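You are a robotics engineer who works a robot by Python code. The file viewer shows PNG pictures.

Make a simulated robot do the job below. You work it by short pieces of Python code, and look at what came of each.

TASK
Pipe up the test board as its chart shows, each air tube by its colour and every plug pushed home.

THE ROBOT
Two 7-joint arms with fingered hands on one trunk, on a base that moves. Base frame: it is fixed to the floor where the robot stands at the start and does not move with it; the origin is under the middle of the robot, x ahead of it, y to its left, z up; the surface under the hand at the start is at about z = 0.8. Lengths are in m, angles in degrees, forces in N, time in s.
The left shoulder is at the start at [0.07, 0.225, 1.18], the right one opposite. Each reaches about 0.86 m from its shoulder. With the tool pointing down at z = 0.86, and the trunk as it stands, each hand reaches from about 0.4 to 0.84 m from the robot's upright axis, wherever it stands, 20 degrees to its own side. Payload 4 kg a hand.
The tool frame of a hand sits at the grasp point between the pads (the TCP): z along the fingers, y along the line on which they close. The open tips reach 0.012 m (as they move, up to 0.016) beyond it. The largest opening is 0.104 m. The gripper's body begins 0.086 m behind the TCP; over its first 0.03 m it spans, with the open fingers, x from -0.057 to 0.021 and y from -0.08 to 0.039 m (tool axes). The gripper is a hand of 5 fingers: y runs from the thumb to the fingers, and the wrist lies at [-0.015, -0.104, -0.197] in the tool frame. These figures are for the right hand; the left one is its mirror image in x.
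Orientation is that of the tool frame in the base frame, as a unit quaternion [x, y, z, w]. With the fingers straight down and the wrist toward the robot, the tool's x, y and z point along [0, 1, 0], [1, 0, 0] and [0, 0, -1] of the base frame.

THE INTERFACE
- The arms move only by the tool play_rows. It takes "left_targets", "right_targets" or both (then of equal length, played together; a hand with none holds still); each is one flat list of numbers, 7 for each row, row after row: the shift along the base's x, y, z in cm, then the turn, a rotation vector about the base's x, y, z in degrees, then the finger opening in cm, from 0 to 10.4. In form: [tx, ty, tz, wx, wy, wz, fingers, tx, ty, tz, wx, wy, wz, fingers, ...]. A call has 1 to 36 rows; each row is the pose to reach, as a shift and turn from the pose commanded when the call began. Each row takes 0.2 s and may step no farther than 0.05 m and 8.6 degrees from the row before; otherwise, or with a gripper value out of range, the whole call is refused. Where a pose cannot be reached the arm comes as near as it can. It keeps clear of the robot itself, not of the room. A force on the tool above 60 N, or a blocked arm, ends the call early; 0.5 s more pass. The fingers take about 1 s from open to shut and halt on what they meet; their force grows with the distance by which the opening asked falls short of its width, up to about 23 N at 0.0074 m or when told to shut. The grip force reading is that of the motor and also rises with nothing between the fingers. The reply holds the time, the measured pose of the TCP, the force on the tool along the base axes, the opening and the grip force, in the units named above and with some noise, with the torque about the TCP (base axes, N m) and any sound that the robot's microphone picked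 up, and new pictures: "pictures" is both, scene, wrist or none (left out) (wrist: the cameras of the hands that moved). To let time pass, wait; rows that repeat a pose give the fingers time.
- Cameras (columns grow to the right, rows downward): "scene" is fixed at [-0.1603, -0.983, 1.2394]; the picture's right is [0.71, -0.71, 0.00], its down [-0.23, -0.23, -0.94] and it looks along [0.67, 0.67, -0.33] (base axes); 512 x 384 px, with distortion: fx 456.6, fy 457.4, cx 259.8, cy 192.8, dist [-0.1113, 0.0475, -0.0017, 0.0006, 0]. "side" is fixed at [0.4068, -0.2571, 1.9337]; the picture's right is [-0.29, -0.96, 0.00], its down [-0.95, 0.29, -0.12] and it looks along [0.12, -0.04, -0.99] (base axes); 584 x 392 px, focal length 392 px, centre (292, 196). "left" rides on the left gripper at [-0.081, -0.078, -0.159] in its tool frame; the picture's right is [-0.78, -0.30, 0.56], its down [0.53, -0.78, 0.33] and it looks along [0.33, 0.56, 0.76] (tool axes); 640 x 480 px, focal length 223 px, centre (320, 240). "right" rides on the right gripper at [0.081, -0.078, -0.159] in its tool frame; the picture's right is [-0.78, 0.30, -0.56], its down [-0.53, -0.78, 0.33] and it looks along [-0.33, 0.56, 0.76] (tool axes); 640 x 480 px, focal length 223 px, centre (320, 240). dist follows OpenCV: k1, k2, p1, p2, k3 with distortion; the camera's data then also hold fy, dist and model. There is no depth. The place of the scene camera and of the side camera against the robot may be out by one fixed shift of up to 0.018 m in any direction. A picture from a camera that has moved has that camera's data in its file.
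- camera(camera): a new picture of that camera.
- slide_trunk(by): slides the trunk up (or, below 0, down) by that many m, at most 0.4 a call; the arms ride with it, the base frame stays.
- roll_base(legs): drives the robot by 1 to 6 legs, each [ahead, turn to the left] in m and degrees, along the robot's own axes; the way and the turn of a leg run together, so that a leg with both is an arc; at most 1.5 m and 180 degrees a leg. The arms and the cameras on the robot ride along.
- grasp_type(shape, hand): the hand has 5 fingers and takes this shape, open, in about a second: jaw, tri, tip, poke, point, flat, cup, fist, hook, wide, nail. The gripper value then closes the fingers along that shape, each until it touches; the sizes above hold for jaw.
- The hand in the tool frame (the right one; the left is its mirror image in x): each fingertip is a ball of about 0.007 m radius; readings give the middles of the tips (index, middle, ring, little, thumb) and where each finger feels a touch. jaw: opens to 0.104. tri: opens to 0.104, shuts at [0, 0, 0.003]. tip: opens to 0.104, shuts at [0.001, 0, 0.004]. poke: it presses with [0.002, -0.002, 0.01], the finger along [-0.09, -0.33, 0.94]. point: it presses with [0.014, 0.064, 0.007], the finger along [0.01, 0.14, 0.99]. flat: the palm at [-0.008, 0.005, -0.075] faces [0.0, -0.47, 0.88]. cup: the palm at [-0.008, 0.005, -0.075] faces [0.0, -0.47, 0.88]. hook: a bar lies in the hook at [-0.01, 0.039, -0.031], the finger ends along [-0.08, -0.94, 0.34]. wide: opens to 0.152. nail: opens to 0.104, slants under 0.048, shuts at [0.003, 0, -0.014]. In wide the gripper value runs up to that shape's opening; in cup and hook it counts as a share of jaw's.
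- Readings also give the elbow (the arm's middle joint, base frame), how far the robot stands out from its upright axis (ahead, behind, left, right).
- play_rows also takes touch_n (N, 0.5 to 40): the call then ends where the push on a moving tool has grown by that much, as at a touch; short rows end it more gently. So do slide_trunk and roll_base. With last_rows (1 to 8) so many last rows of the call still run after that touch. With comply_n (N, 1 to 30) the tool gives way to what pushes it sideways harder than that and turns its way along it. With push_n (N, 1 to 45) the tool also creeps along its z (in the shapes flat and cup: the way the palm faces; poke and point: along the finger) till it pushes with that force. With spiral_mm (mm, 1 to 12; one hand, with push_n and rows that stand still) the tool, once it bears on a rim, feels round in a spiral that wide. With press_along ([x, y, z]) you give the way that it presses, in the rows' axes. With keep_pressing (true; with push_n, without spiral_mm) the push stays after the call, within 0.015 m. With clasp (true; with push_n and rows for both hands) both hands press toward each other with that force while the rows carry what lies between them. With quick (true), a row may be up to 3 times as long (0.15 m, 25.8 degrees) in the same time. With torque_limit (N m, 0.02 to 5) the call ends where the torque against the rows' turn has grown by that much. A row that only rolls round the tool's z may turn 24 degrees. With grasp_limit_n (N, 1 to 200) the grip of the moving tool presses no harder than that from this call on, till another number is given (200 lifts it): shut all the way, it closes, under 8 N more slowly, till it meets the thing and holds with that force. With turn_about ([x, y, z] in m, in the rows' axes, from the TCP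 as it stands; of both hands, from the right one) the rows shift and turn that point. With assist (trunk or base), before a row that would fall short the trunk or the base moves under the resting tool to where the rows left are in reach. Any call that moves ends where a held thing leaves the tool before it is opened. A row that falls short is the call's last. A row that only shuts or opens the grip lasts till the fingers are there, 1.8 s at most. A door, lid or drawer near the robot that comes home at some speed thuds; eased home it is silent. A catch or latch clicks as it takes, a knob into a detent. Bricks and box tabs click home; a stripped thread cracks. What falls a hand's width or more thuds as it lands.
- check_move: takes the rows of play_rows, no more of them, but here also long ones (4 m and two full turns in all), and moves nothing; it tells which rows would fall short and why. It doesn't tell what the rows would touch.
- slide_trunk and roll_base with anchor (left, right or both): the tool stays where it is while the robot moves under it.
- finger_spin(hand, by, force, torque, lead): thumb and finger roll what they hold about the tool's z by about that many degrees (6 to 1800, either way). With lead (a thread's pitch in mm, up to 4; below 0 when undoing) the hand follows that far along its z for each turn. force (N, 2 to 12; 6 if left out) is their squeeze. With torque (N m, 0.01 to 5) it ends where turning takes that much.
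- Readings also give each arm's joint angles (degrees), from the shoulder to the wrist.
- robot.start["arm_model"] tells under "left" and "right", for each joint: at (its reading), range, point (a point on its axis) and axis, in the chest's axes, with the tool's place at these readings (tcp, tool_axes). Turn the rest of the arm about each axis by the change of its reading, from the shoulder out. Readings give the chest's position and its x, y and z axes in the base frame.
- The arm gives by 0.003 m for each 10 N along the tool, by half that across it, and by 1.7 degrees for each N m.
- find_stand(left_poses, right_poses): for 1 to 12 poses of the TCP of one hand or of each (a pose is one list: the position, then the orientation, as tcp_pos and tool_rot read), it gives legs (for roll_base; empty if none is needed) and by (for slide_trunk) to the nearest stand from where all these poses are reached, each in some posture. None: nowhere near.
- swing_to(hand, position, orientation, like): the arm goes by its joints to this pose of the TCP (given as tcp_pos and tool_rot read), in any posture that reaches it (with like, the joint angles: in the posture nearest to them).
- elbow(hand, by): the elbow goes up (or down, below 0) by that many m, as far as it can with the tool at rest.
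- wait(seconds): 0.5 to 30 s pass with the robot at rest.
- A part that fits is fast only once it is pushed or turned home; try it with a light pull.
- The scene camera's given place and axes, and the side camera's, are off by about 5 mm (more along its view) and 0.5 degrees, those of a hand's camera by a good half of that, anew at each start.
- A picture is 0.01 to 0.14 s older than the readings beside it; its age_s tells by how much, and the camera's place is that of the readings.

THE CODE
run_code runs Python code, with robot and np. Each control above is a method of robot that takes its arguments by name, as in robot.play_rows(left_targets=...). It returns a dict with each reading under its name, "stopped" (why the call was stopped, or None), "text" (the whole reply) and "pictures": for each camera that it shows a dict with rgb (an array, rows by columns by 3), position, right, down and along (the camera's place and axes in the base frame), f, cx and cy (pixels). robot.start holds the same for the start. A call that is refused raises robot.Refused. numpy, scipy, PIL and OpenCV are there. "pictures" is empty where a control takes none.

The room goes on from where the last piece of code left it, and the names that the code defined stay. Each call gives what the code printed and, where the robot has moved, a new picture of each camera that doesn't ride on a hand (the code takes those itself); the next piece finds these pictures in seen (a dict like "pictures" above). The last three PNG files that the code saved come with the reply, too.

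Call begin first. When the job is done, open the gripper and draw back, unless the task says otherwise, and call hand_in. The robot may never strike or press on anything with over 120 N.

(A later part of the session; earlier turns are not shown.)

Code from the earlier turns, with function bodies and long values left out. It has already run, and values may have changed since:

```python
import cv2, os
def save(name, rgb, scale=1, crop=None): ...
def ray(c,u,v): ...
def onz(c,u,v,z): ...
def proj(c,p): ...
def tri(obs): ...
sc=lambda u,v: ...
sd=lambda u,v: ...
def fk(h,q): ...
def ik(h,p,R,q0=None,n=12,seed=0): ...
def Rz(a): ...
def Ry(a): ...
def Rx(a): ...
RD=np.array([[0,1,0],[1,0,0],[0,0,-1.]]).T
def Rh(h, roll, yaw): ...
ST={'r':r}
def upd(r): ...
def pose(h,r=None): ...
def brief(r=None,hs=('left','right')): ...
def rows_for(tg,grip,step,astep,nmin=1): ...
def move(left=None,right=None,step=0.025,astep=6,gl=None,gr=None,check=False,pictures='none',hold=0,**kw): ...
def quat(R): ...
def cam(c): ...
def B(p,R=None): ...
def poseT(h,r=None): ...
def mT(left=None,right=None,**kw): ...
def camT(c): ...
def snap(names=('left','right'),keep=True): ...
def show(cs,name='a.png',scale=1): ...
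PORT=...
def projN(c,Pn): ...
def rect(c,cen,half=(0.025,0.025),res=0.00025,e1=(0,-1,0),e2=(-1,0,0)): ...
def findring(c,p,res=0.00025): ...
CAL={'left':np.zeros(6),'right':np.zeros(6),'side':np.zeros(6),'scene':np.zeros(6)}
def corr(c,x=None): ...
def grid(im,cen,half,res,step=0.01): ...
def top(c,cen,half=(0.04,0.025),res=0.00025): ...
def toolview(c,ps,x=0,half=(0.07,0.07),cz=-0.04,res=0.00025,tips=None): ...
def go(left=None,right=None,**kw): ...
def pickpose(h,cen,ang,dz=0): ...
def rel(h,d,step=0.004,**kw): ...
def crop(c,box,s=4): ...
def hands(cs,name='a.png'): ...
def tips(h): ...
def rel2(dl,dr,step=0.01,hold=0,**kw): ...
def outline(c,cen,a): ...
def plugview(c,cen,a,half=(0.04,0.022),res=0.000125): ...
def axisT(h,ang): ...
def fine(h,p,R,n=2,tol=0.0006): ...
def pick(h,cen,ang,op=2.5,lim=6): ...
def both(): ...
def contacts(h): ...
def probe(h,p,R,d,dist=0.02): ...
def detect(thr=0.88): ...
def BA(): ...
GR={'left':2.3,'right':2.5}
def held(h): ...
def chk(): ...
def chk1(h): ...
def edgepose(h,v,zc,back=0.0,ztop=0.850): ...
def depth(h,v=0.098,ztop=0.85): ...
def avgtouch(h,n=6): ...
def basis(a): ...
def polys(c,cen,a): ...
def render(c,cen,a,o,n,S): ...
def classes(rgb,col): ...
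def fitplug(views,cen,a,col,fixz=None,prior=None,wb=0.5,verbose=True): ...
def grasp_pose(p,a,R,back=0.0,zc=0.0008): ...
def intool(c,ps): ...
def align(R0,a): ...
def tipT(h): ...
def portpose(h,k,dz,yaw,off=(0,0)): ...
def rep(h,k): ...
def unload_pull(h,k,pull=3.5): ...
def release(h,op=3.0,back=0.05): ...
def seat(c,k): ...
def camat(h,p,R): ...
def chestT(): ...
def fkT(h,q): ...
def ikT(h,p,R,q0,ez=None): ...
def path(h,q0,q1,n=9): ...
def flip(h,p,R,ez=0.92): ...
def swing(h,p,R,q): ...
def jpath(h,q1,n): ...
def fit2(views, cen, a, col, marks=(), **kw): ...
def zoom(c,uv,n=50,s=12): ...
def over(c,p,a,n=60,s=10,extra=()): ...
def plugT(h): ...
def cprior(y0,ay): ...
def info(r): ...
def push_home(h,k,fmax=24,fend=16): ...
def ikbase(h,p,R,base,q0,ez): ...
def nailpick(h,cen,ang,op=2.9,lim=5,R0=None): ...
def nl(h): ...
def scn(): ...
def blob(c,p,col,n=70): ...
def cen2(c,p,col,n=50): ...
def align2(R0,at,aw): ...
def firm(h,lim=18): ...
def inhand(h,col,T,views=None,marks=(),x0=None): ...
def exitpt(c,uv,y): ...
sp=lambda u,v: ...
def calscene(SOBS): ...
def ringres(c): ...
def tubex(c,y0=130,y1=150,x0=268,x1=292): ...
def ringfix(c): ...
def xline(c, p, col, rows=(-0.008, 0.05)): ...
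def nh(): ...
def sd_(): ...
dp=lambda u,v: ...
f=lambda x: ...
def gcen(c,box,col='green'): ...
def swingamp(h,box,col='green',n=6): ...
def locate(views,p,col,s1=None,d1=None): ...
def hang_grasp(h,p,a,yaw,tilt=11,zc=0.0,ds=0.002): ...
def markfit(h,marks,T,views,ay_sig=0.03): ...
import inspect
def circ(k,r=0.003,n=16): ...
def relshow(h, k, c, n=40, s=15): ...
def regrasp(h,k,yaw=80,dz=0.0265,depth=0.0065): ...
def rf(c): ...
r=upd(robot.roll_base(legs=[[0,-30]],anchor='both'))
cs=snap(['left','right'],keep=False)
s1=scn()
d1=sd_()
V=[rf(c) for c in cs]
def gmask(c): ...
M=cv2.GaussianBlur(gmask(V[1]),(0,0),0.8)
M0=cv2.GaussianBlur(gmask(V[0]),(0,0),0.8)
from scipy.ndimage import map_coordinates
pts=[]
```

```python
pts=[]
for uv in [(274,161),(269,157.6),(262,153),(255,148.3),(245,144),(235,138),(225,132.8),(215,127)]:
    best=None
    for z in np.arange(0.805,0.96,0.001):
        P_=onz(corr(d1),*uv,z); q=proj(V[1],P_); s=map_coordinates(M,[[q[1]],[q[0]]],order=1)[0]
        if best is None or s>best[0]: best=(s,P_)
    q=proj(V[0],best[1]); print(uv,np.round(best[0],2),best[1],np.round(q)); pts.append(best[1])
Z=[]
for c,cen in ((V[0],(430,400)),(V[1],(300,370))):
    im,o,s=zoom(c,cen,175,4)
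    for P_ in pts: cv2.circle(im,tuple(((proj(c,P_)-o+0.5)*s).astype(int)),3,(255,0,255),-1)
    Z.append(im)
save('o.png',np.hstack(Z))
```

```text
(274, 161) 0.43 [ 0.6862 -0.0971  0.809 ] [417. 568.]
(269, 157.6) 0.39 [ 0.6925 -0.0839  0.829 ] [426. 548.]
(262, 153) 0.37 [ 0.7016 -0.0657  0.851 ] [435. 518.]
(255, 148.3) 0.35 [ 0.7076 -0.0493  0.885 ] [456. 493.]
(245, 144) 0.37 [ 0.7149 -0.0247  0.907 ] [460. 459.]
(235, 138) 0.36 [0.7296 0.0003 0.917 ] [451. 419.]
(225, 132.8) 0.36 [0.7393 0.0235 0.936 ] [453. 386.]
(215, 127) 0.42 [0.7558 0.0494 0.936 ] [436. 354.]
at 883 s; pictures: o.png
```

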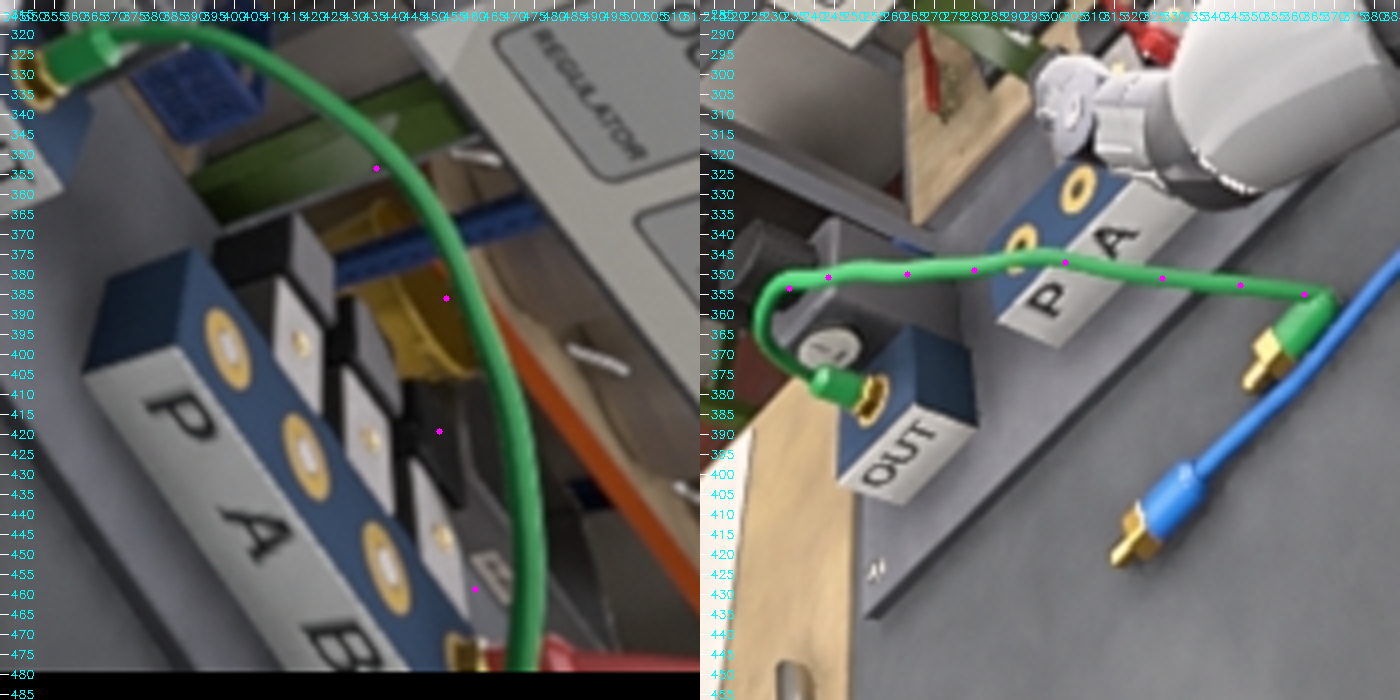

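```python
pts=[]
for uv in [(258,150.3),(255,148.3),(250,146),(245,144),(235,138),(225,132.8),(215,127)]:
    zs=np.arange(0.83,0.97,0.0005); sc=[]
    for z in zs:
        P_=onz(corr(d1),*uv,z); q=proj(V[0],P_); sc.append(map_coordinates(M0,[[q[1]],[q[0]]],order=1)[0])
    sc=np.array(sc); w=np.clip(sc-0.5*sc.max(),0,1); z=(w*zs).sum()/max(w.sum(),1e-9); P_=onz(corr(d1),*uv,z)
    print(uv,np.round(sc.max(),2),P_,np.round(proj(V[0],P_)),np.round(proj(V[1],P_))); pts.append(P_)
print(onz(corr(d1),276,163,0.81))
qr=np.array(ST['r']['right_joint angles'])
for nm,R in (('RD',RD),('roll30',Rz(-25)@Rx(30)@RD),('roll45',Rz(-25)@Rx(45)@RD),('roll-30',Rz(-25)@Rx(-30)@RD),('p-30',Rz(-25)@Ry(-30)@RD),('p-60',Rz(-25)@Ry(-60)@RD),('p-60r40',Rz(-25)@Rx(40)@Ry(-60)@RD),('p-75r50',Rz(-25)@Rx(50)@Ry(-75)@RD)):
    print(nm,'x',np.round(R[:,0],2),'z',np.round(R[:,2],2))
    for p in ([0.708,-0.047,0.895],[0.68,-0.04,1.02]):
        q,e=ikT('right',np.array(p),R,qr,ez=0.97); q2,e2=ikT('right',np.array(p),R,np.r_[qr[:4],qr[4]-180,-qr[5],qr[6]+180],ez=0.97); print('    ',np.round(q),round(e,2),np.round(q2),round(e2,2))
```

```text
(258, 150.3) 0.0 [0.9118 0.0137 0.    ] [196. 425.] [442. 399.]
(255, 148.3) 0.0 [0.9226 0.0285 0.    ] [196. 418.] [437. 399.]
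(250, 146) 0.46 [ 0.7091 -0.038   0.9065] [470. 479.] [287. 346.]
(245, 144) 0.43 [ 0.7122 -0.026   0.9176] [473. 462.] [275. 347.]
(235, 138) 0.42 [ 0.7251 -0.002   0.9336] [470. 422.] [256. 347.]
(225, 132.8) 0.4 [0.7379 0.0227 0.941 ] [459. 387.] [241. 350.]
(215, 127) 0.35 [0.7563 0.0497 0.9344] [434. 354.] [235. 354.]
[ 0.6799 -0.1028  0.81  ]
RD x [0. 1. 0.] z [ 0.  0. -1.]
     [  45.  -23.  -38.   64.  164.   81. -136.] 2.54 [ 55. -23. -43.  54.  -3. -82.  47.] 0.01
     [  50.  -23.  -41.   80.  164.   96. -137.] 4.93 [ 66. -23. -44.  63.   6. -99.  49.] 0.02
roll30 x [0.37 0.78 0.5 ] z [ 0.21  0.45 -0.87]
     [  39.  -21.  -36.   72.  164.   75. -104.] 0.0 [ 47. -12. -51.  72.  -2. -77.  89.] 0.0
     [  45.  -23.  -38.   85.  164.   92. -105.] 1.37 [ 49. -23. -37.  82. -11. -94.  75.] 0.0
roll45 x [0.3  0.64 0.71] z [ 0.3   0.64 -0.71]
     [  29.  -19.  -31.   80.  164.   61. -103.] 0.0 [ 49.  -0. -64.  80.   3. -64. 110.] 0.0
     [  37.  -23.  -33.   91.  164.   81. -103.] 0.43 [ 47. -11. -46.  91.  -2. -83.  92.] 0.0
roll-30 x [ 0.37  0.78 -0.5 ] z [-0.21 -0.45 -0.87]
     [  54.  -23.  -54.   55.  164.  100. -122.] 9.13 [ 79. -23. -90.  41.  39. -94.  76.] 7.06
     [  62.  -23.  -53.   67.  164.  114. -129.] 10.09 [  94.  -23.  -90.   46.   53. -104.   75.] 6.36
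p-30 x [0.42 0.91 0.  ] z [ 0.45 -0.21 -0.87]
     [ 58. -23. -77.  51. 164.  92. -88.] 1.07 [ 66. -23. -89.  50.   0. -93.  99.] 0.82
     [  65.  -23.  -69.   66.  164.  106. -100.] 1.23 [  79.  -23.  -84.   61.    9. -107.   93.] 0.22
p-60 x [0.42 0.91 0.  ] z [ 0.78 -0.37 -0.5 ]
     [ 52. -23. -90.  46. 139.  93. -77.] 2.47 [ 52. -23. -90.  46. -41. -93. 103.] 2.47
     [ 64. -23. -89.  61. 148. 107. -90.] 1.09 [  64.  -23.  -89.   61.  -32. -106.   90.] 1.08
p-60r40 x [0.32 0.69 0.64] z [ 0.92 -0.07 -0.38]
     [ 50. -23. -90.  45. 140.  96. -36.] 2.57 [ 50. -23. -90.  45. -40. -96. 144.] 2.57
     [ 63. -23. -89.  60. 148. 110. -49.] 1.03 [  63.  -23.  -89.   60.  -32. -110.  131.] 1.03
p-75r50 x [0.27 0.58 0.77] z [ 0.96 -0.23 -0.17]
     [ 48. -23. -90.  42. 134. 102. -26.] 6.26 [  48.  -23.  -90.   42.  -46. -102.  154.] 6.26
     [ 59. -23. -90.  56. 137. 114. -39.] 4.26 [  59.  -23.  -90.   56.  -43. -114.  141.] 4.25
at 883 s; pictures: none, as the robot has not moved
```

```python
SHIFT=np.array([-0.0024,0.0018,0.0]); PORT0={k:v.copy() for k,v in PORT.items()}
def setshift(s):
    global SHIFT
    SHIFT=np.array(s,float)
    for k in PORT: PORT[k]=PORT0[k]+SHIFT
setshift(SHIFT)
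def scn():
    c=camT(cam('scene')); c['name']='scene'; c['position']=c['position']+SHIFT; return c
def sd_():
    c=camT(cam('side')); c['name']='side'; c['position']=c['position']+SHIFT; return c
g=np.array([0.7055,-0.0485,0.892])+SHIFT; Rg=Rh('right',55,22); print(Rg)
for p in (g,np.array([0.675,-0.04,1.04])): print(ikT('right',p,Rg,qr,ez=0.95))
GR['right']=3.5
go(right=(g-Rg[:,2]*0.05,Rg),left=(np.array([0.66,0.15,0.93]),Rh('left',82,40)),step=0.015,astep=3,hold=1); both()
cs=snap(['left','right'],keep=False); show(cs,'h.png'); print(ringres(cs[0]),ringres(cs[1])); s1=scn(); d1=sd_()
def dots(c,pts,n,s,cen=None):
    cc=corr(c); im,o,s=zoom(c,proj(cc,pts[0] if cen is None else cen),n,s)
    for P_ in pts: cv2.circle(im,tuple(((proj(cc,P_)-o+0.5)*s).astype(int)),3,(255,0,255),-1)
    return im
PP=[g]+[x+SHIFT for x in pts[2:]]
save('o.png',np.vstack([np.hstack([dots(cs[0],PP,100,6),dots(cs[1],PP,100,6)]),np.hstack([dots(s1,PP,50,12),dots(d1,PP,50,12)])]))
```

```text
[[ 0.2149  0.9272  0.3069]
 [ 0.5318 -0.3746  0.7595]
 [ 0.8192  0.     -0.5736]]
(array([  20.4684,  -23.    ,  -23.9816,   82.3415,  164.    ,   47.5917, -109.7139]), np.float64(0.8988272709480114))
(array([  31.0298,  -23.    ,  -32.1187,   97.2172,  164.    ,   72.5773, -102.6591]), np.float64(1.4112823598691535))
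right hand would fall short: row 8, 9, 10, 11, 12 (row 8: joint 5 at its end (1 is at the shoulder); short by 0.009 m and 3.0 degrees; another posture of the arm reaches the last pose; with assist the robot looks for a place from which the rows are in reach)
left fingertips at the last pose, as now bent (base frame): [[0.698, -0.023, 0.937], [0.698, -0.021, 0.92], [0.645, 0.023, 0.913], [0.641, 0.03, 0.902], [0.657, -0.04, 0.929]]
right fingertips at the last pose, as now bent (base frame): [[0.668, -0.268, 0.925], [0.661, -0.276, 0.911], [0.601, -0.303, 0.932], [0.593, -0.312, 0.926], [0.623, -0.242, 0.918]]
Traceback (most recent call last):
  File "code148", line 14, in <module>
    go(right=(g-Rg[:,2]*0.05,Rg),left=(np.array([0.66,0.15,0.93]),Rh('left',82,40)),step=0.015,astep=3,hold=1); both()
    ~~^^^^^^^^^^^^^^^^^^^^^^^^^^^^^^^^^^^^^^^^^^^^^^^^^^^^^^^^^^^^^^^^^^^^^^^^^^^^^^^^^^^^^^^^^^^^^^^^^^^^^^^^
  File "code19", line 3, in go
    if not t.startswith('every'): print(t); raise RuntimeError('not in reach')
                                            ^^^^^^^^^^^^^^^^^^^^^^^^^^^^^^^^^^
RuntimeError: not in reach
at 883 s; pictures: scene, side
```

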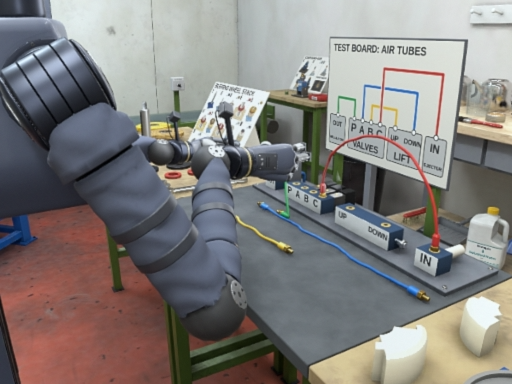

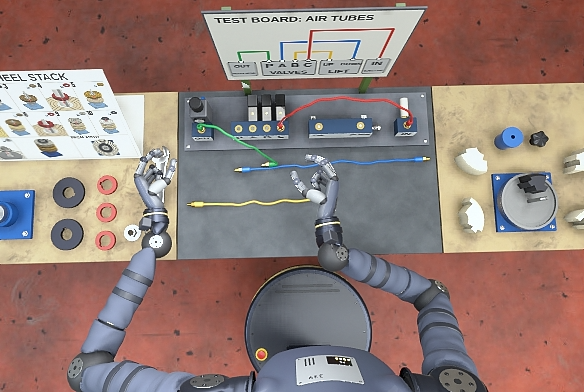

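```python
go(right=(np.array([0.58,-0.22,1.02]),Rh('right',82,35)),step=0.02,astep=4); brief(hs=['right'])
q1=flip('right',[0.57,-0.2,1.02],Rh('right',55,22),ez=0.97)
```

```text
t 884.2 stopped None
  right pT [ 0.5789 -0.2207  1.0205] F [-0.3, 0.1, -0.3] w 0.0348 g 0.0 q [ 23.  32. -53. 133. 156.  60. -38.] elb [ 0.27 -0.59  0.92]
[ 23.1  32.1 -53.3 132.9 155.8  59.6 -38.2] [ 42.  31. -53. 134.  15. -79. 113.] 1.3282180232180355e-05
[ 0.578 -0.22   1.021] x [0.08 0.12 0.99] z [ 0.57  0.81 -0.14] elb [ 0.27 -0.59  0.92] wr [ 0.38 -0.32  1.03] dIN 0.36
[ 0.496 -0.167  1.178] x [-0.4  -0.32  0.86] z [0.08 0.92 0.38] elb [ 0.29 -0.59  0.93] wr [ 0.39 -0.32  1.05] dIN 0.53
[ 0.395 -0.11   1.152] x [-0.41 -0.25  0.87] z [-0.42  0.91  0.07] elb [ 0.31 -0.59  0.94] wr [ 0.4  -0.32  1.08] dIN 0.6
[ 0.433 -0.104  1.046] x [-0.28  0.33  0.9 ] z [-0.32  0.86 -0.41] elb [ 0.33 -0.58  0.95] wr [ 0.4  -0.32  1.1 ] dIN 0.54
[ 0.57 -0.2   1.02] x [0.21 0.53 0.82] z [ 0.31  0.76 -0.57] elb [ 0.35 -0.58  0.97] wr [ 0.41 -0.32  1.12] dIN 0.38
at 884 s; pictures: scene, side
```

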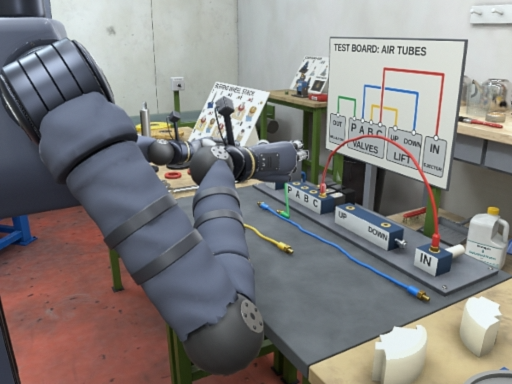

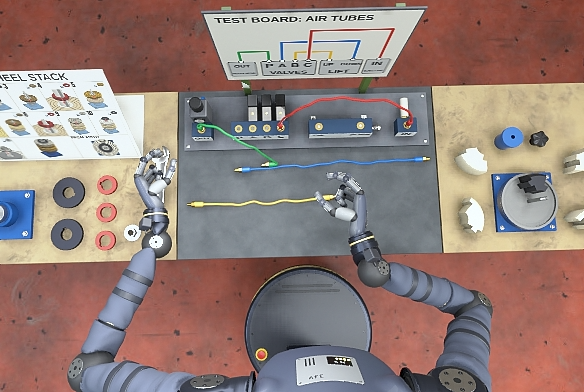

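```python
try:
    swing('right',np.array([0.57,-0.2,1.02]),Rh('right',55,22),q1)
except Exception as e: print(e)
```

```text
t 888.8 stopped None
  right pT [ 0.5701 -0.2     1.0203] F [0.7, -0.1, 0.6] w 0.0348 g 0.0 q [ 56.  38. -67. 134.  16. -75. 127.] elb [ 0.37 -0.61  1.03]
   right tips [[0.009, 0.0254, 0.0037], [-0.0097, 0.0251, 0.004], [0.0001, -0.0258, 0.0032]] touch None
at 889 s; pictures: scene, side
```

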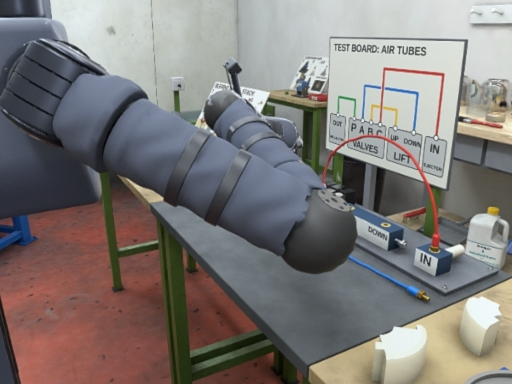

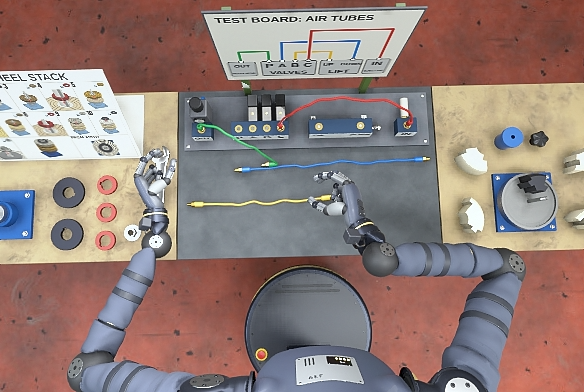

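```python
GR['right']=3.0
go(right=(g-Rg[:,2]*0.04,Rg),left=(np.array([0.66,0.15,0.93]),Rh('left',82,40)),step=0.015,astep=3,hold=1); both()
cs=snap(['left','right'],keep=False); show(cs,'h.png'); print(ringres(cs[0]),ringres(cs[1])); s1=scn(); d1=sd_()
def dots(c,pts,n,s,cen=None):
    cc=corr(c); im,o,s=zoom(c,proj(cc,pts[0] if cen is None else cen),n,s)
    for P_ in pts: cv2.circle(im,tuple(((proj(cc,P_)-o+0.5)*s).astype(int)),3,(255,0,255),-1)
    return im
PP=[g]+[x+SHIFT for x in pts[2:]]
save('o.png',np.vstack([np.hstack([dots(cs[0],PP,100,6),dots(cs[1],PP,100,6)]),np.hstack([dots(s1,PP,50,12),dots(d1,PP,50,12)])]))
```

```text
t 892.8 stopped None
  left pT [0.6612 0.1483 0.9299] F [0.4, 0.1, -0.5] w 0.0292 g 0.1 q [ -6.  58. -11. 102. 115.   5.  26.] elb [0.16 0.3  1.  ]
  right pT [ 0.6906 -0.0759  0.9149] F [0.4, 0.2, 0.1] w 0.0306 g 0.1 q [ 54.  13. -74.  91.   5. -55. 127.] elb [ 0.42 -0.48  0.99]
   left tips [[-0.0077, 0.022, 0.0029], [0.0093, 0.0223, 0.0035], [0.0001, -0.0237, 0.0031]] touch None
   right tips [[0.0083, 0.0224, 0.0039], [-0.0092, 0.0219, 0.0036], [-0.0001, -0.0231, 0.002]] touch None
{'P': (array([ 0.7, -0.7]), (np.float64(2.75), np.float64(-1.75))), 'A': (array([ 0.4, -0.8]), (np.float64(2.5), np.float64(-1.25)))} {'P': (array([ 1.2, -1.4]), (np.float64(2.0), np.float64(-1.75))), 'A': (array([ 0.8, -1.4]), (np.float64(2.0), np.float64(-1.25))), 'UP': (array([ 1.4, -1.7]), (np.float64(2.0), np.float64(-2.5))), 'DOWN': (array([ 1.6, -1.7]), (np.float64(1.75), np.float64(-2.75)))}
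at 893 s; pictures: scene, side, h.png, o.png
```

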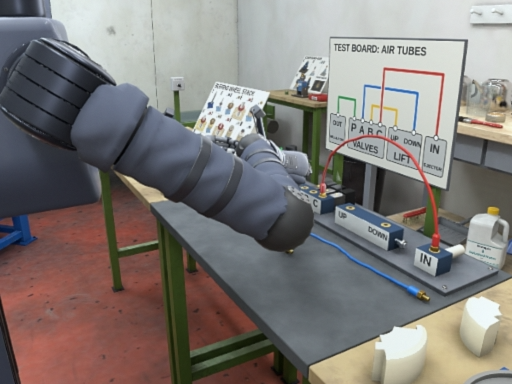

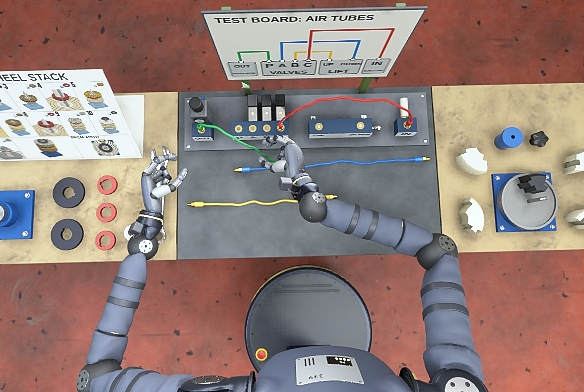

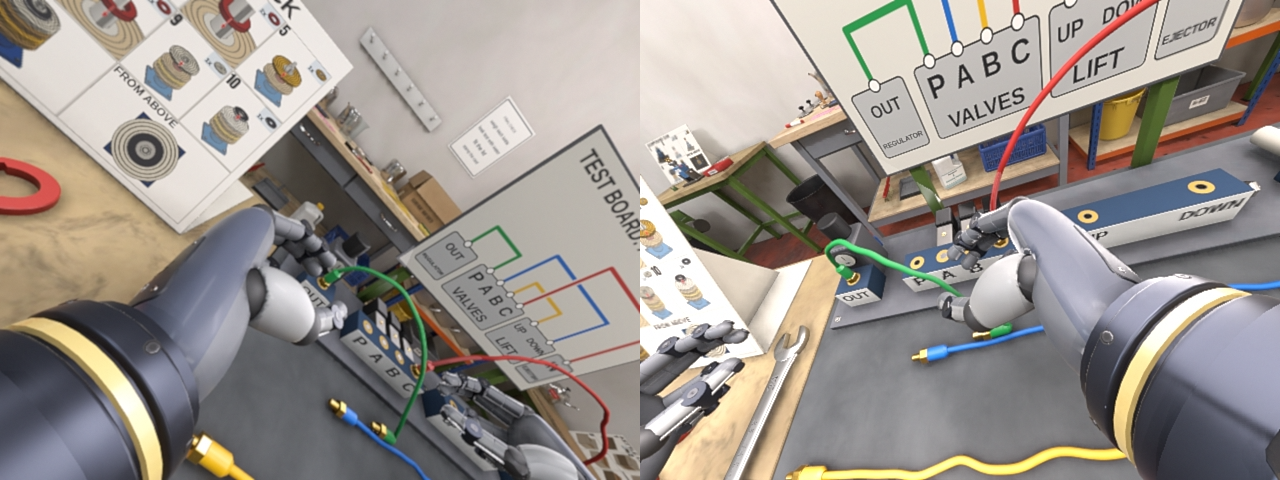

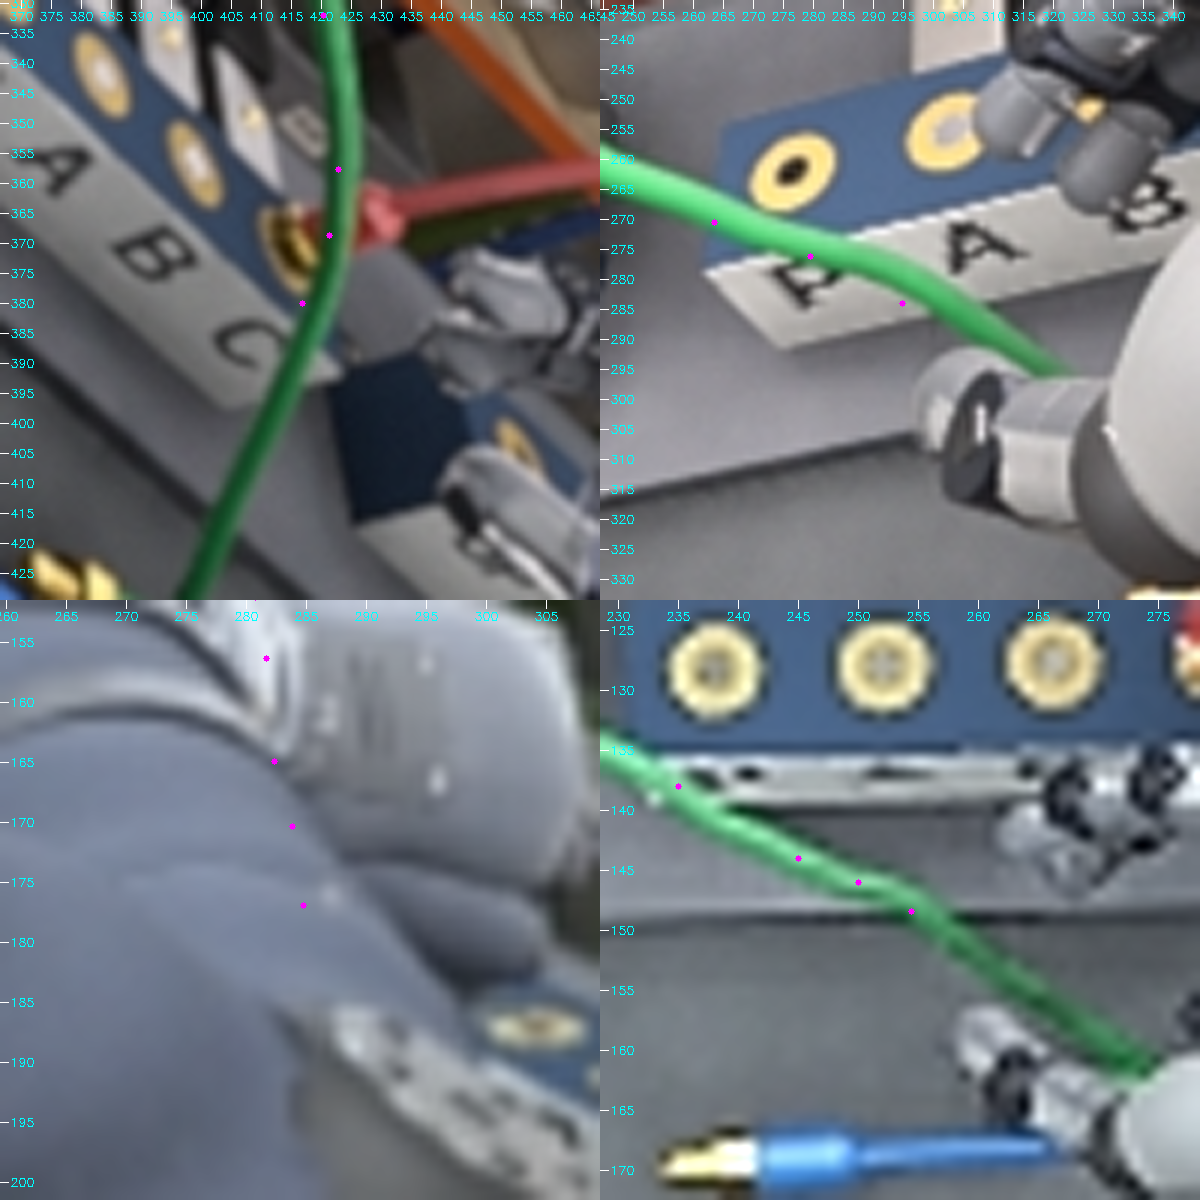

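```python
setshift([0,0,0])
V=[rf(c) for c in cs]
g,res=tri([(V[0],419.5,380),(V[1],295,278.7),(corr(sd_()),254.7,148.0)]); print(g,res)
go(right=(g-Rg[:,2]*0.0025,Rg),step=0.006,hold=2); brief(hs=['right'])
cs=snap(['left','right'],keep=False); d1=sd_()
rel('right',[0,0,0],hold=2,g=0.0,grasp_limit_n=4); brief(hs=['right']); tips('right')
c2=snap(['left','right'],keep=False)
save('o.png',np.vstack([np.hstack([dots(x[0],[g],75,8),dots(x[1],[g],100,6)]) for x in (cs,c2)]))
```

```text
[ 0.7056 -0.0493  0.8953] [array([ 0.3, -1.6]), array([0.9, 1.4]), array([-0. ,  0.1])]
t 894.6 stopped None
  right pT [ 0.706  -0.0527  0.8965] F [0.26, 0.11, -0.19] w 0.0306 g 0.1 q [ 55.   8. -76.  83.   4. -52. 127.] elb [ 0.42 -0.45  0.99]
t 896.7 stopped None
  right pT [ 0.706  -0.0528  0.8965] F [-0.04, -0.18, -0.06] w 0.0 g 4.4 q [ 55.   8. -76.  83.   4. -52. 127.] elb [ 0.42 -0.45  0.99]
   right tips [[0.01, 0.0036, 0.0047], [-0.0074, 0.003, 0.006], [0.0017, -0.0141, 0.0042]] touch None
at 897 s; pictures: scene, side, o.png
```

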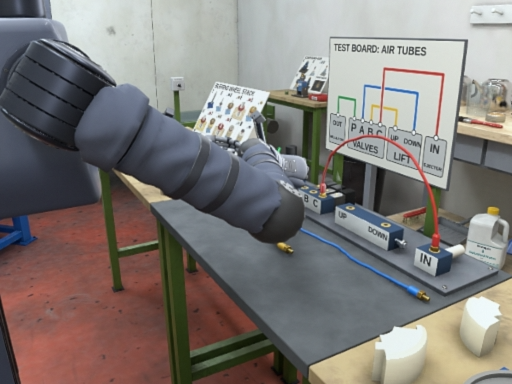

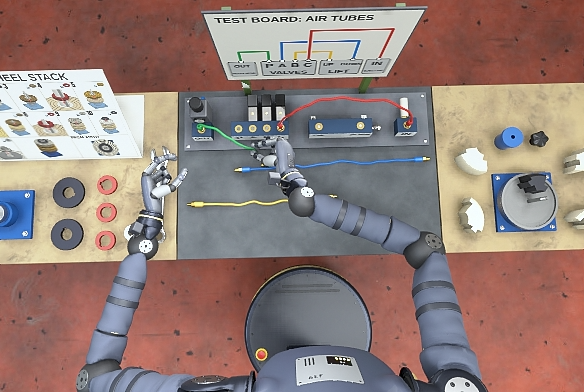

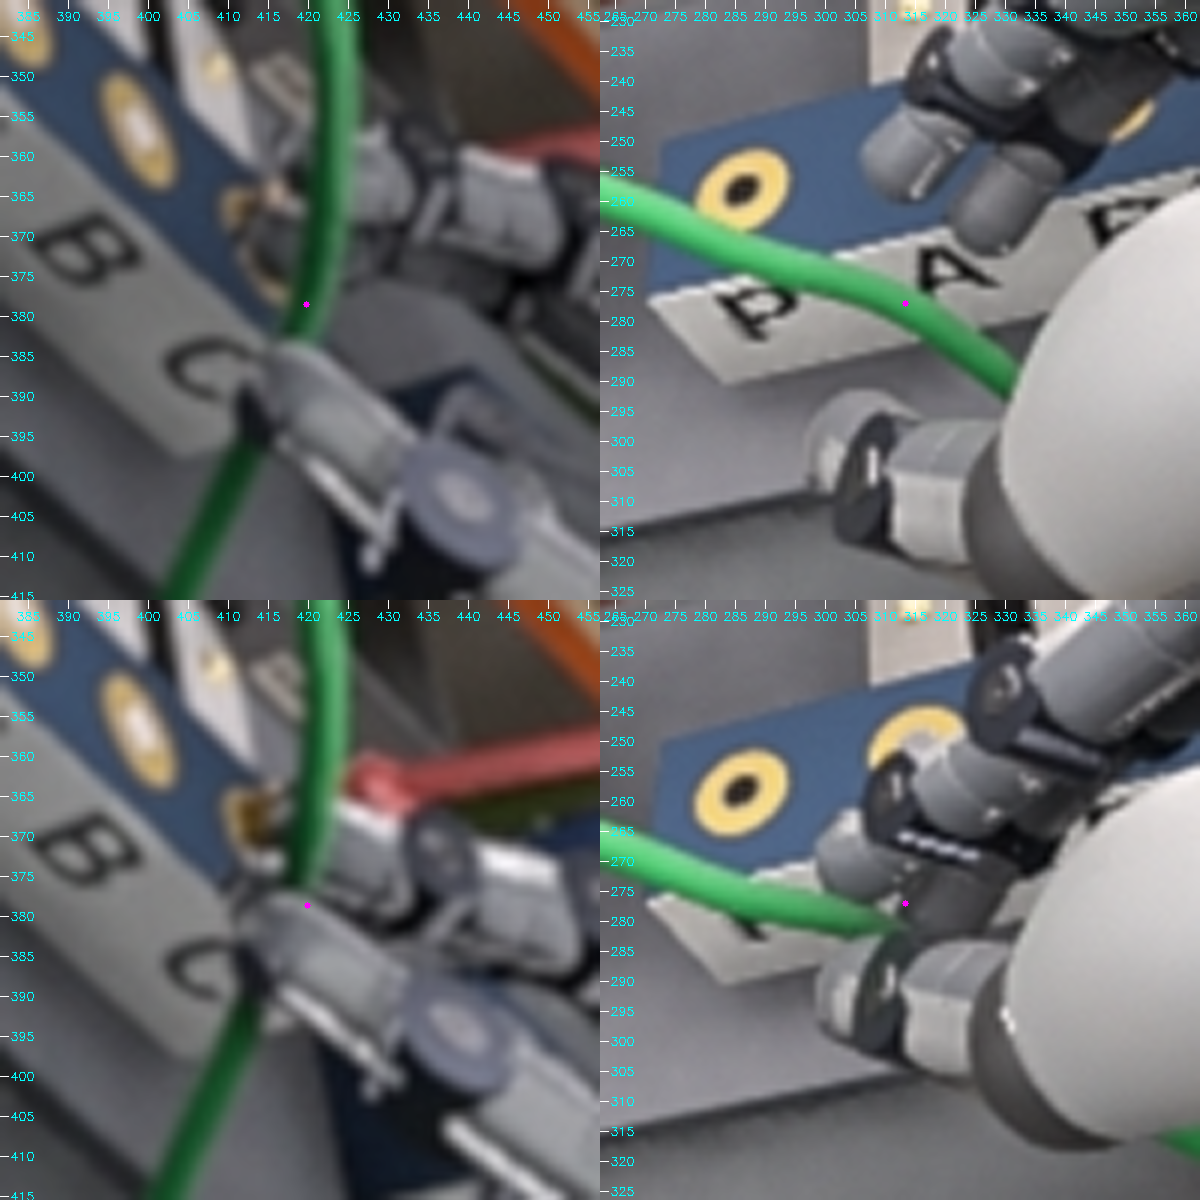

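```python
r=rel('right',[-0.006,0.003,0.035],step=0.005,hold=2); brief(hs=['right']); tips('right')
cs=snap(['left','right'],keep=False); p0=poseT('right')[0]
save('o.png',np.hstack([dots(cs[0],[p0],150,4,cen=p0-[0,0,0.04]),dots(cs[1],[p0],150,4)]))
```

```text
t 898.8 stopped None
  right pT [ 0.6984 -0.0485  0.9303] F [0.3, -0.16, 0.14] w 0.0 g 4.1 q [ 57.   8. -74.  87.   7. -57. 126.] elb [ 0.43 -0.45  1.  ]
   right tips [[0.01, 0.0036, 0.0047], [-0.0074, 0.003, 0.006], [0.0017, -0.0141, 0.0042]] touch None
at 899 s; pictures: scene, side, o.png
```

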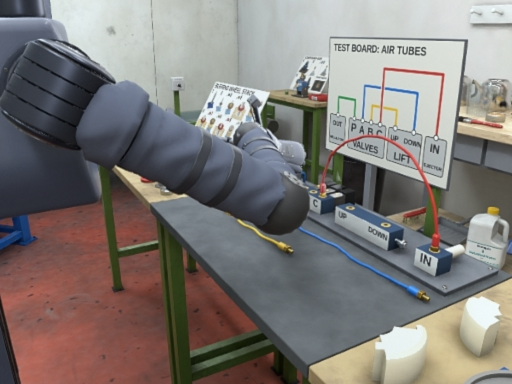

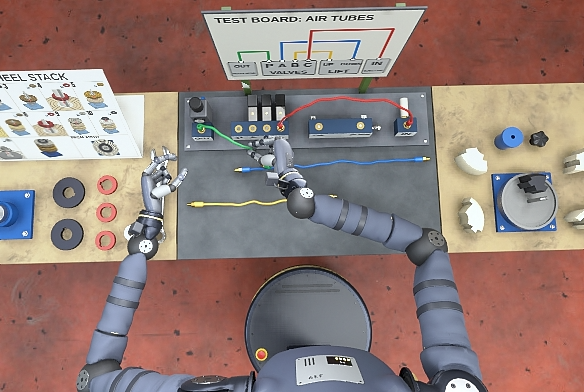

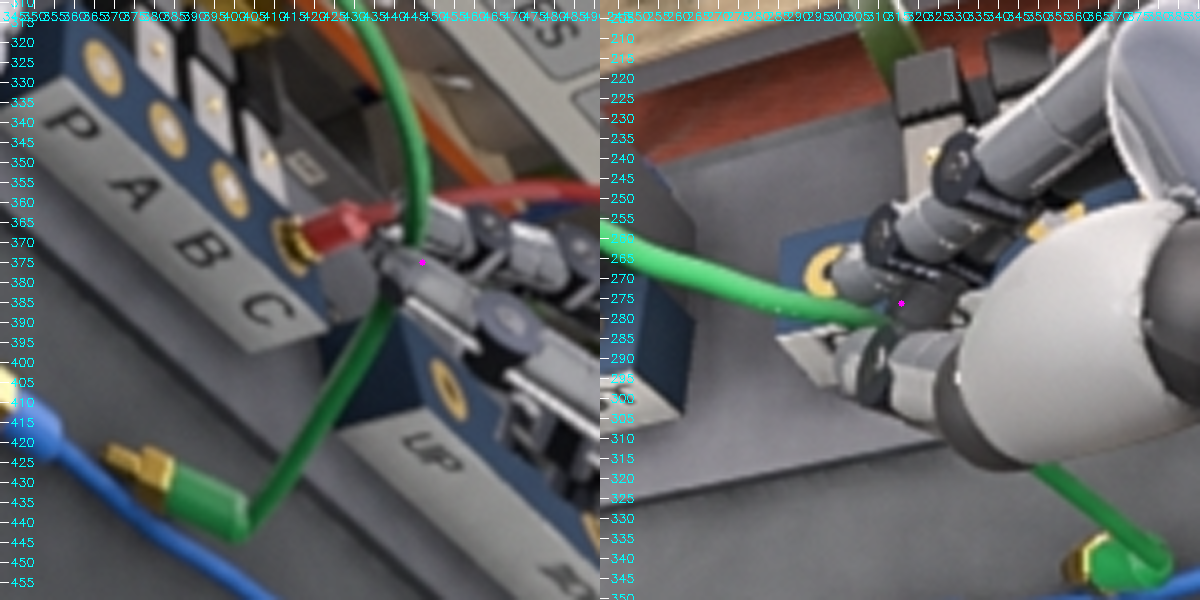

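```python
qr=np.array(ST['r']['right_joint angles'])
for roll,yaw,p in ((30,25,[0.695,0.0,0.985]),(35,20,[0.695,-0.005,0.985]),(40,20,[0.695,-0.01,0.985]),(30,10,[0.695,-0.005,0.985])):
    print(roll,yaw,ikT('right',np.array(p),Rh('right',roll,yaw),qr,ez=1.0),mT(right=(np.array(p),Rh('right',roll,yaw)),check=True,step=0.006,astep=2)[:150])
```

```text
30 25 (array([ 53.1432, -23.    , -44.1098,  69.2335,  -6.4188, -85.8099,  84.7525]), np.float64(0.001801765315609538)) every row is in reach
right fingertips at the last pose, as now bent (base frame): [[0.681, -0.175, 0.988], [0.672, -0.185, 0.977], [0.633, -0.217, 1.
35 20 (array([ 52.8967, -16.1369, -47.8419,  75.3419,   2.0562, -80.6026,  86.057 ]), np.float64(2.4895455483558044e-05)) every row is in reach
right fingertips at the last pose, as now bent (base frame): [[0.679, -0.179, 0.989], [0.672, -0.189, 0.977], [0.633, -0.228, 1.
40 20 (array([ 54.3212, -10.1817, -53.522 ,  79.4184,   7.1297, -76.5625,  93.9712]), np.float64(1.5390096919943117e-05)) every row is in reach
right fingertips at the last pose, as now bent (base frame): [[0.677, -0.184, 0.99], [0.671, -0.194, 0.977], [0.63, -0.235, 1.01
30 10 (array([ 51.8211, -19.2715, -39.9947,  72.7518,   3.7326, -79.9418,  68.1703]), np.float64(4.499125015662298e-05)) every row is in reach
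right fingertips at the last pose, as now bent (base frame): [[0.678, -0.177, 0.988], [0.672, -0.19, 0.977], [0.642, -0.231, 1.0
at 899 s; pictures: scene, side
```

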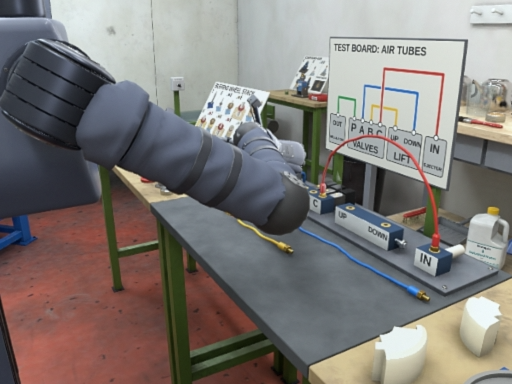

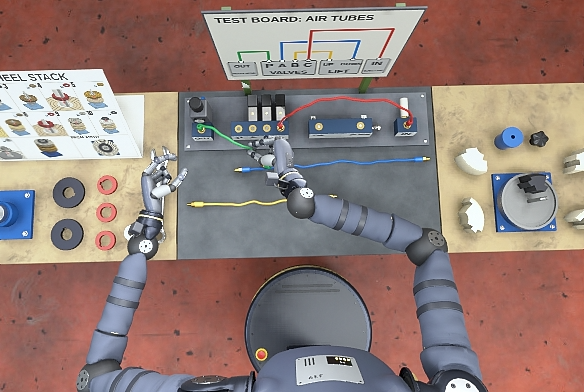

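```python
go(right=(np.array([0.697,-0.03,0.96]),Rh('right',48,22)),step=0.004,astep=1.5)
go(right=(np.array([0.697,-0.002,0.995]),Rh('right',36,22)),step=0.004,astep=1.5,hold=2); brief(hs=['right']); tips('right')
upd(robot.wait(seconds=3))
cs=snap(['left','right'],keep=False); p0=poseT('right')[0]; show(cs,'h.png'); s1=scn(); d1=sd_()
save('o.png',np.vstack([np.hstack([dots(cs[0],[p0],150,4,cen=p0-[0,0.03,0.06]),dots(cs[1],[p0],150,4)]),np.hstack([dots(s1,[p0],100,6,cen=p0-[0,0.03,0.06]),dots(d1,[p0],100,6)])]))
```

```text
t 903.9 stopped None
  right pT [ 0.6975 -0.003   0.9946] F [0.17, 0.15, -0.23] w 0.0 g 3.5 q [ 81.  -5. -84.  75.  34. -73. 118.] elb [ 0.47 -0.38  1.12]
   right tips [[0.01, 0.0036, 0.0047], [-0.0074, 0.003, 0.006], [0.0017, -0.0141, 0.0042]] touch None
at 907 s; pictures: scene, side, h.png, o.png
```

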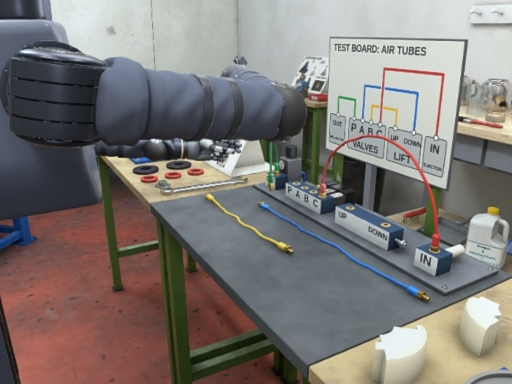

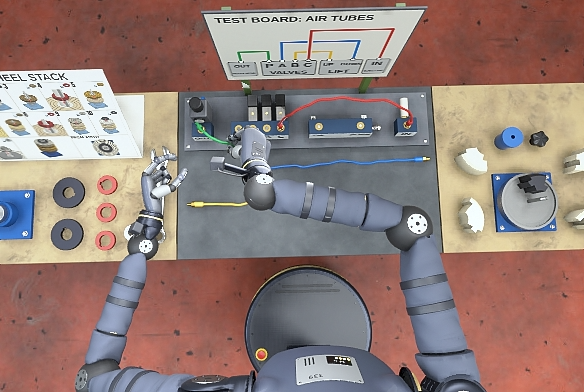

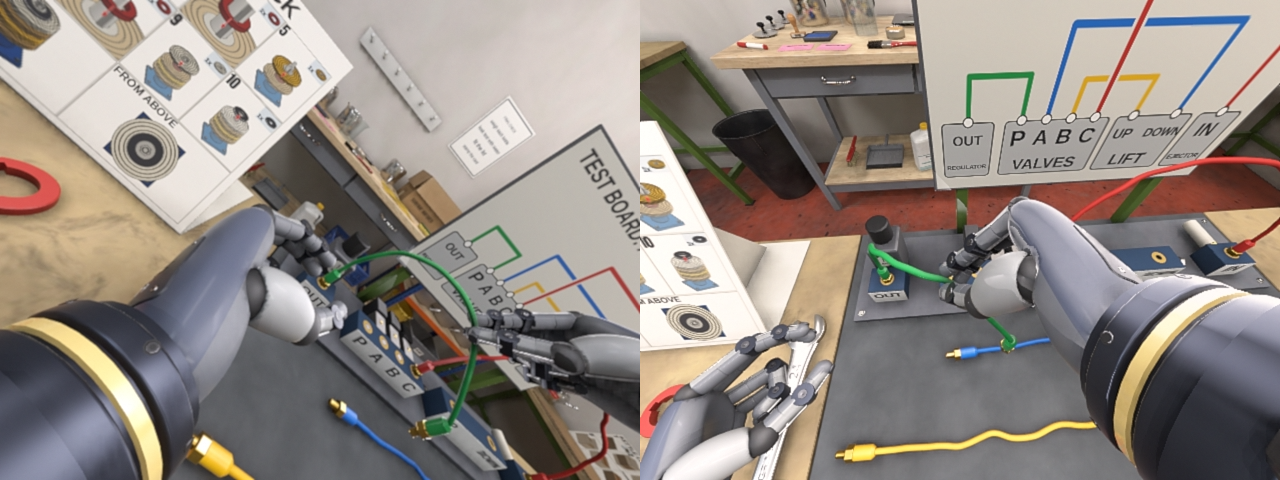

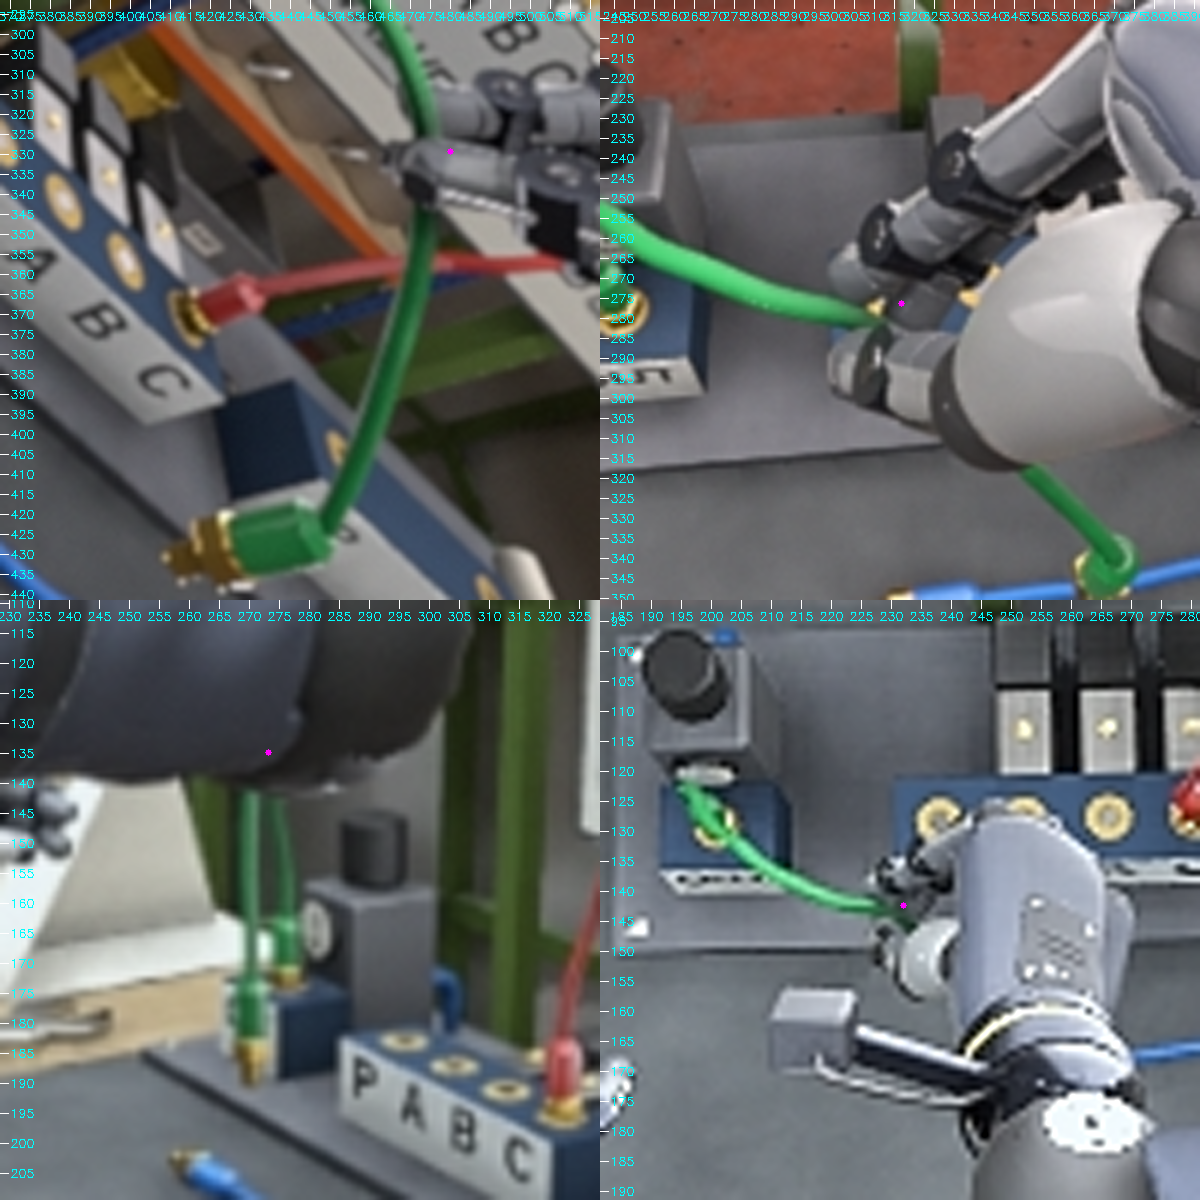

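```python
p0,res=tri([(rf(cs[0]),435,427),(corr(s1),270,177),(rf(cs[1]),367,341)]); print(p0,res)
def loc3(p0,col,names=('left','right')):
    cs=snap(names,keep=False); s1=scn(); V=[rf(c) for c in cs]
    pr=lambda p_,b: 2*(b[0]**2+b[1]**2)/0.05**2
    p,a,_=fitplug(V+[s1],p0,[0,0,-1],col,wb=0.8,prior=pr); print('plug',p,a)
    return p,a,np.hstack([over(v,p,a,n=60,s=7) for v in V]+[over(s1,p,a,n=30,s=14)])
p,a,im=loc3(p0,'green'); upd(robot.wait(seconds=2.3)); p2,a2,im2=loc3(p0,'green'); save('o.png',np.vstack([im,im2]))
```

```text
[ 0.6566 -0.0555  0.8998] [array([ 1. , -2.2]), array([-0. ,  0.6]), array([-0. ,  1.4])]
plug [ 0.6567 -0.0573  0.8994] [-0.0098 -0.0382 -0.9992]
plug [ 0.6567 -0.0572  0.8995] [-0.0078 -0.0396 -0.9992]
at 909 s; pictures: scene, side, o.png
```

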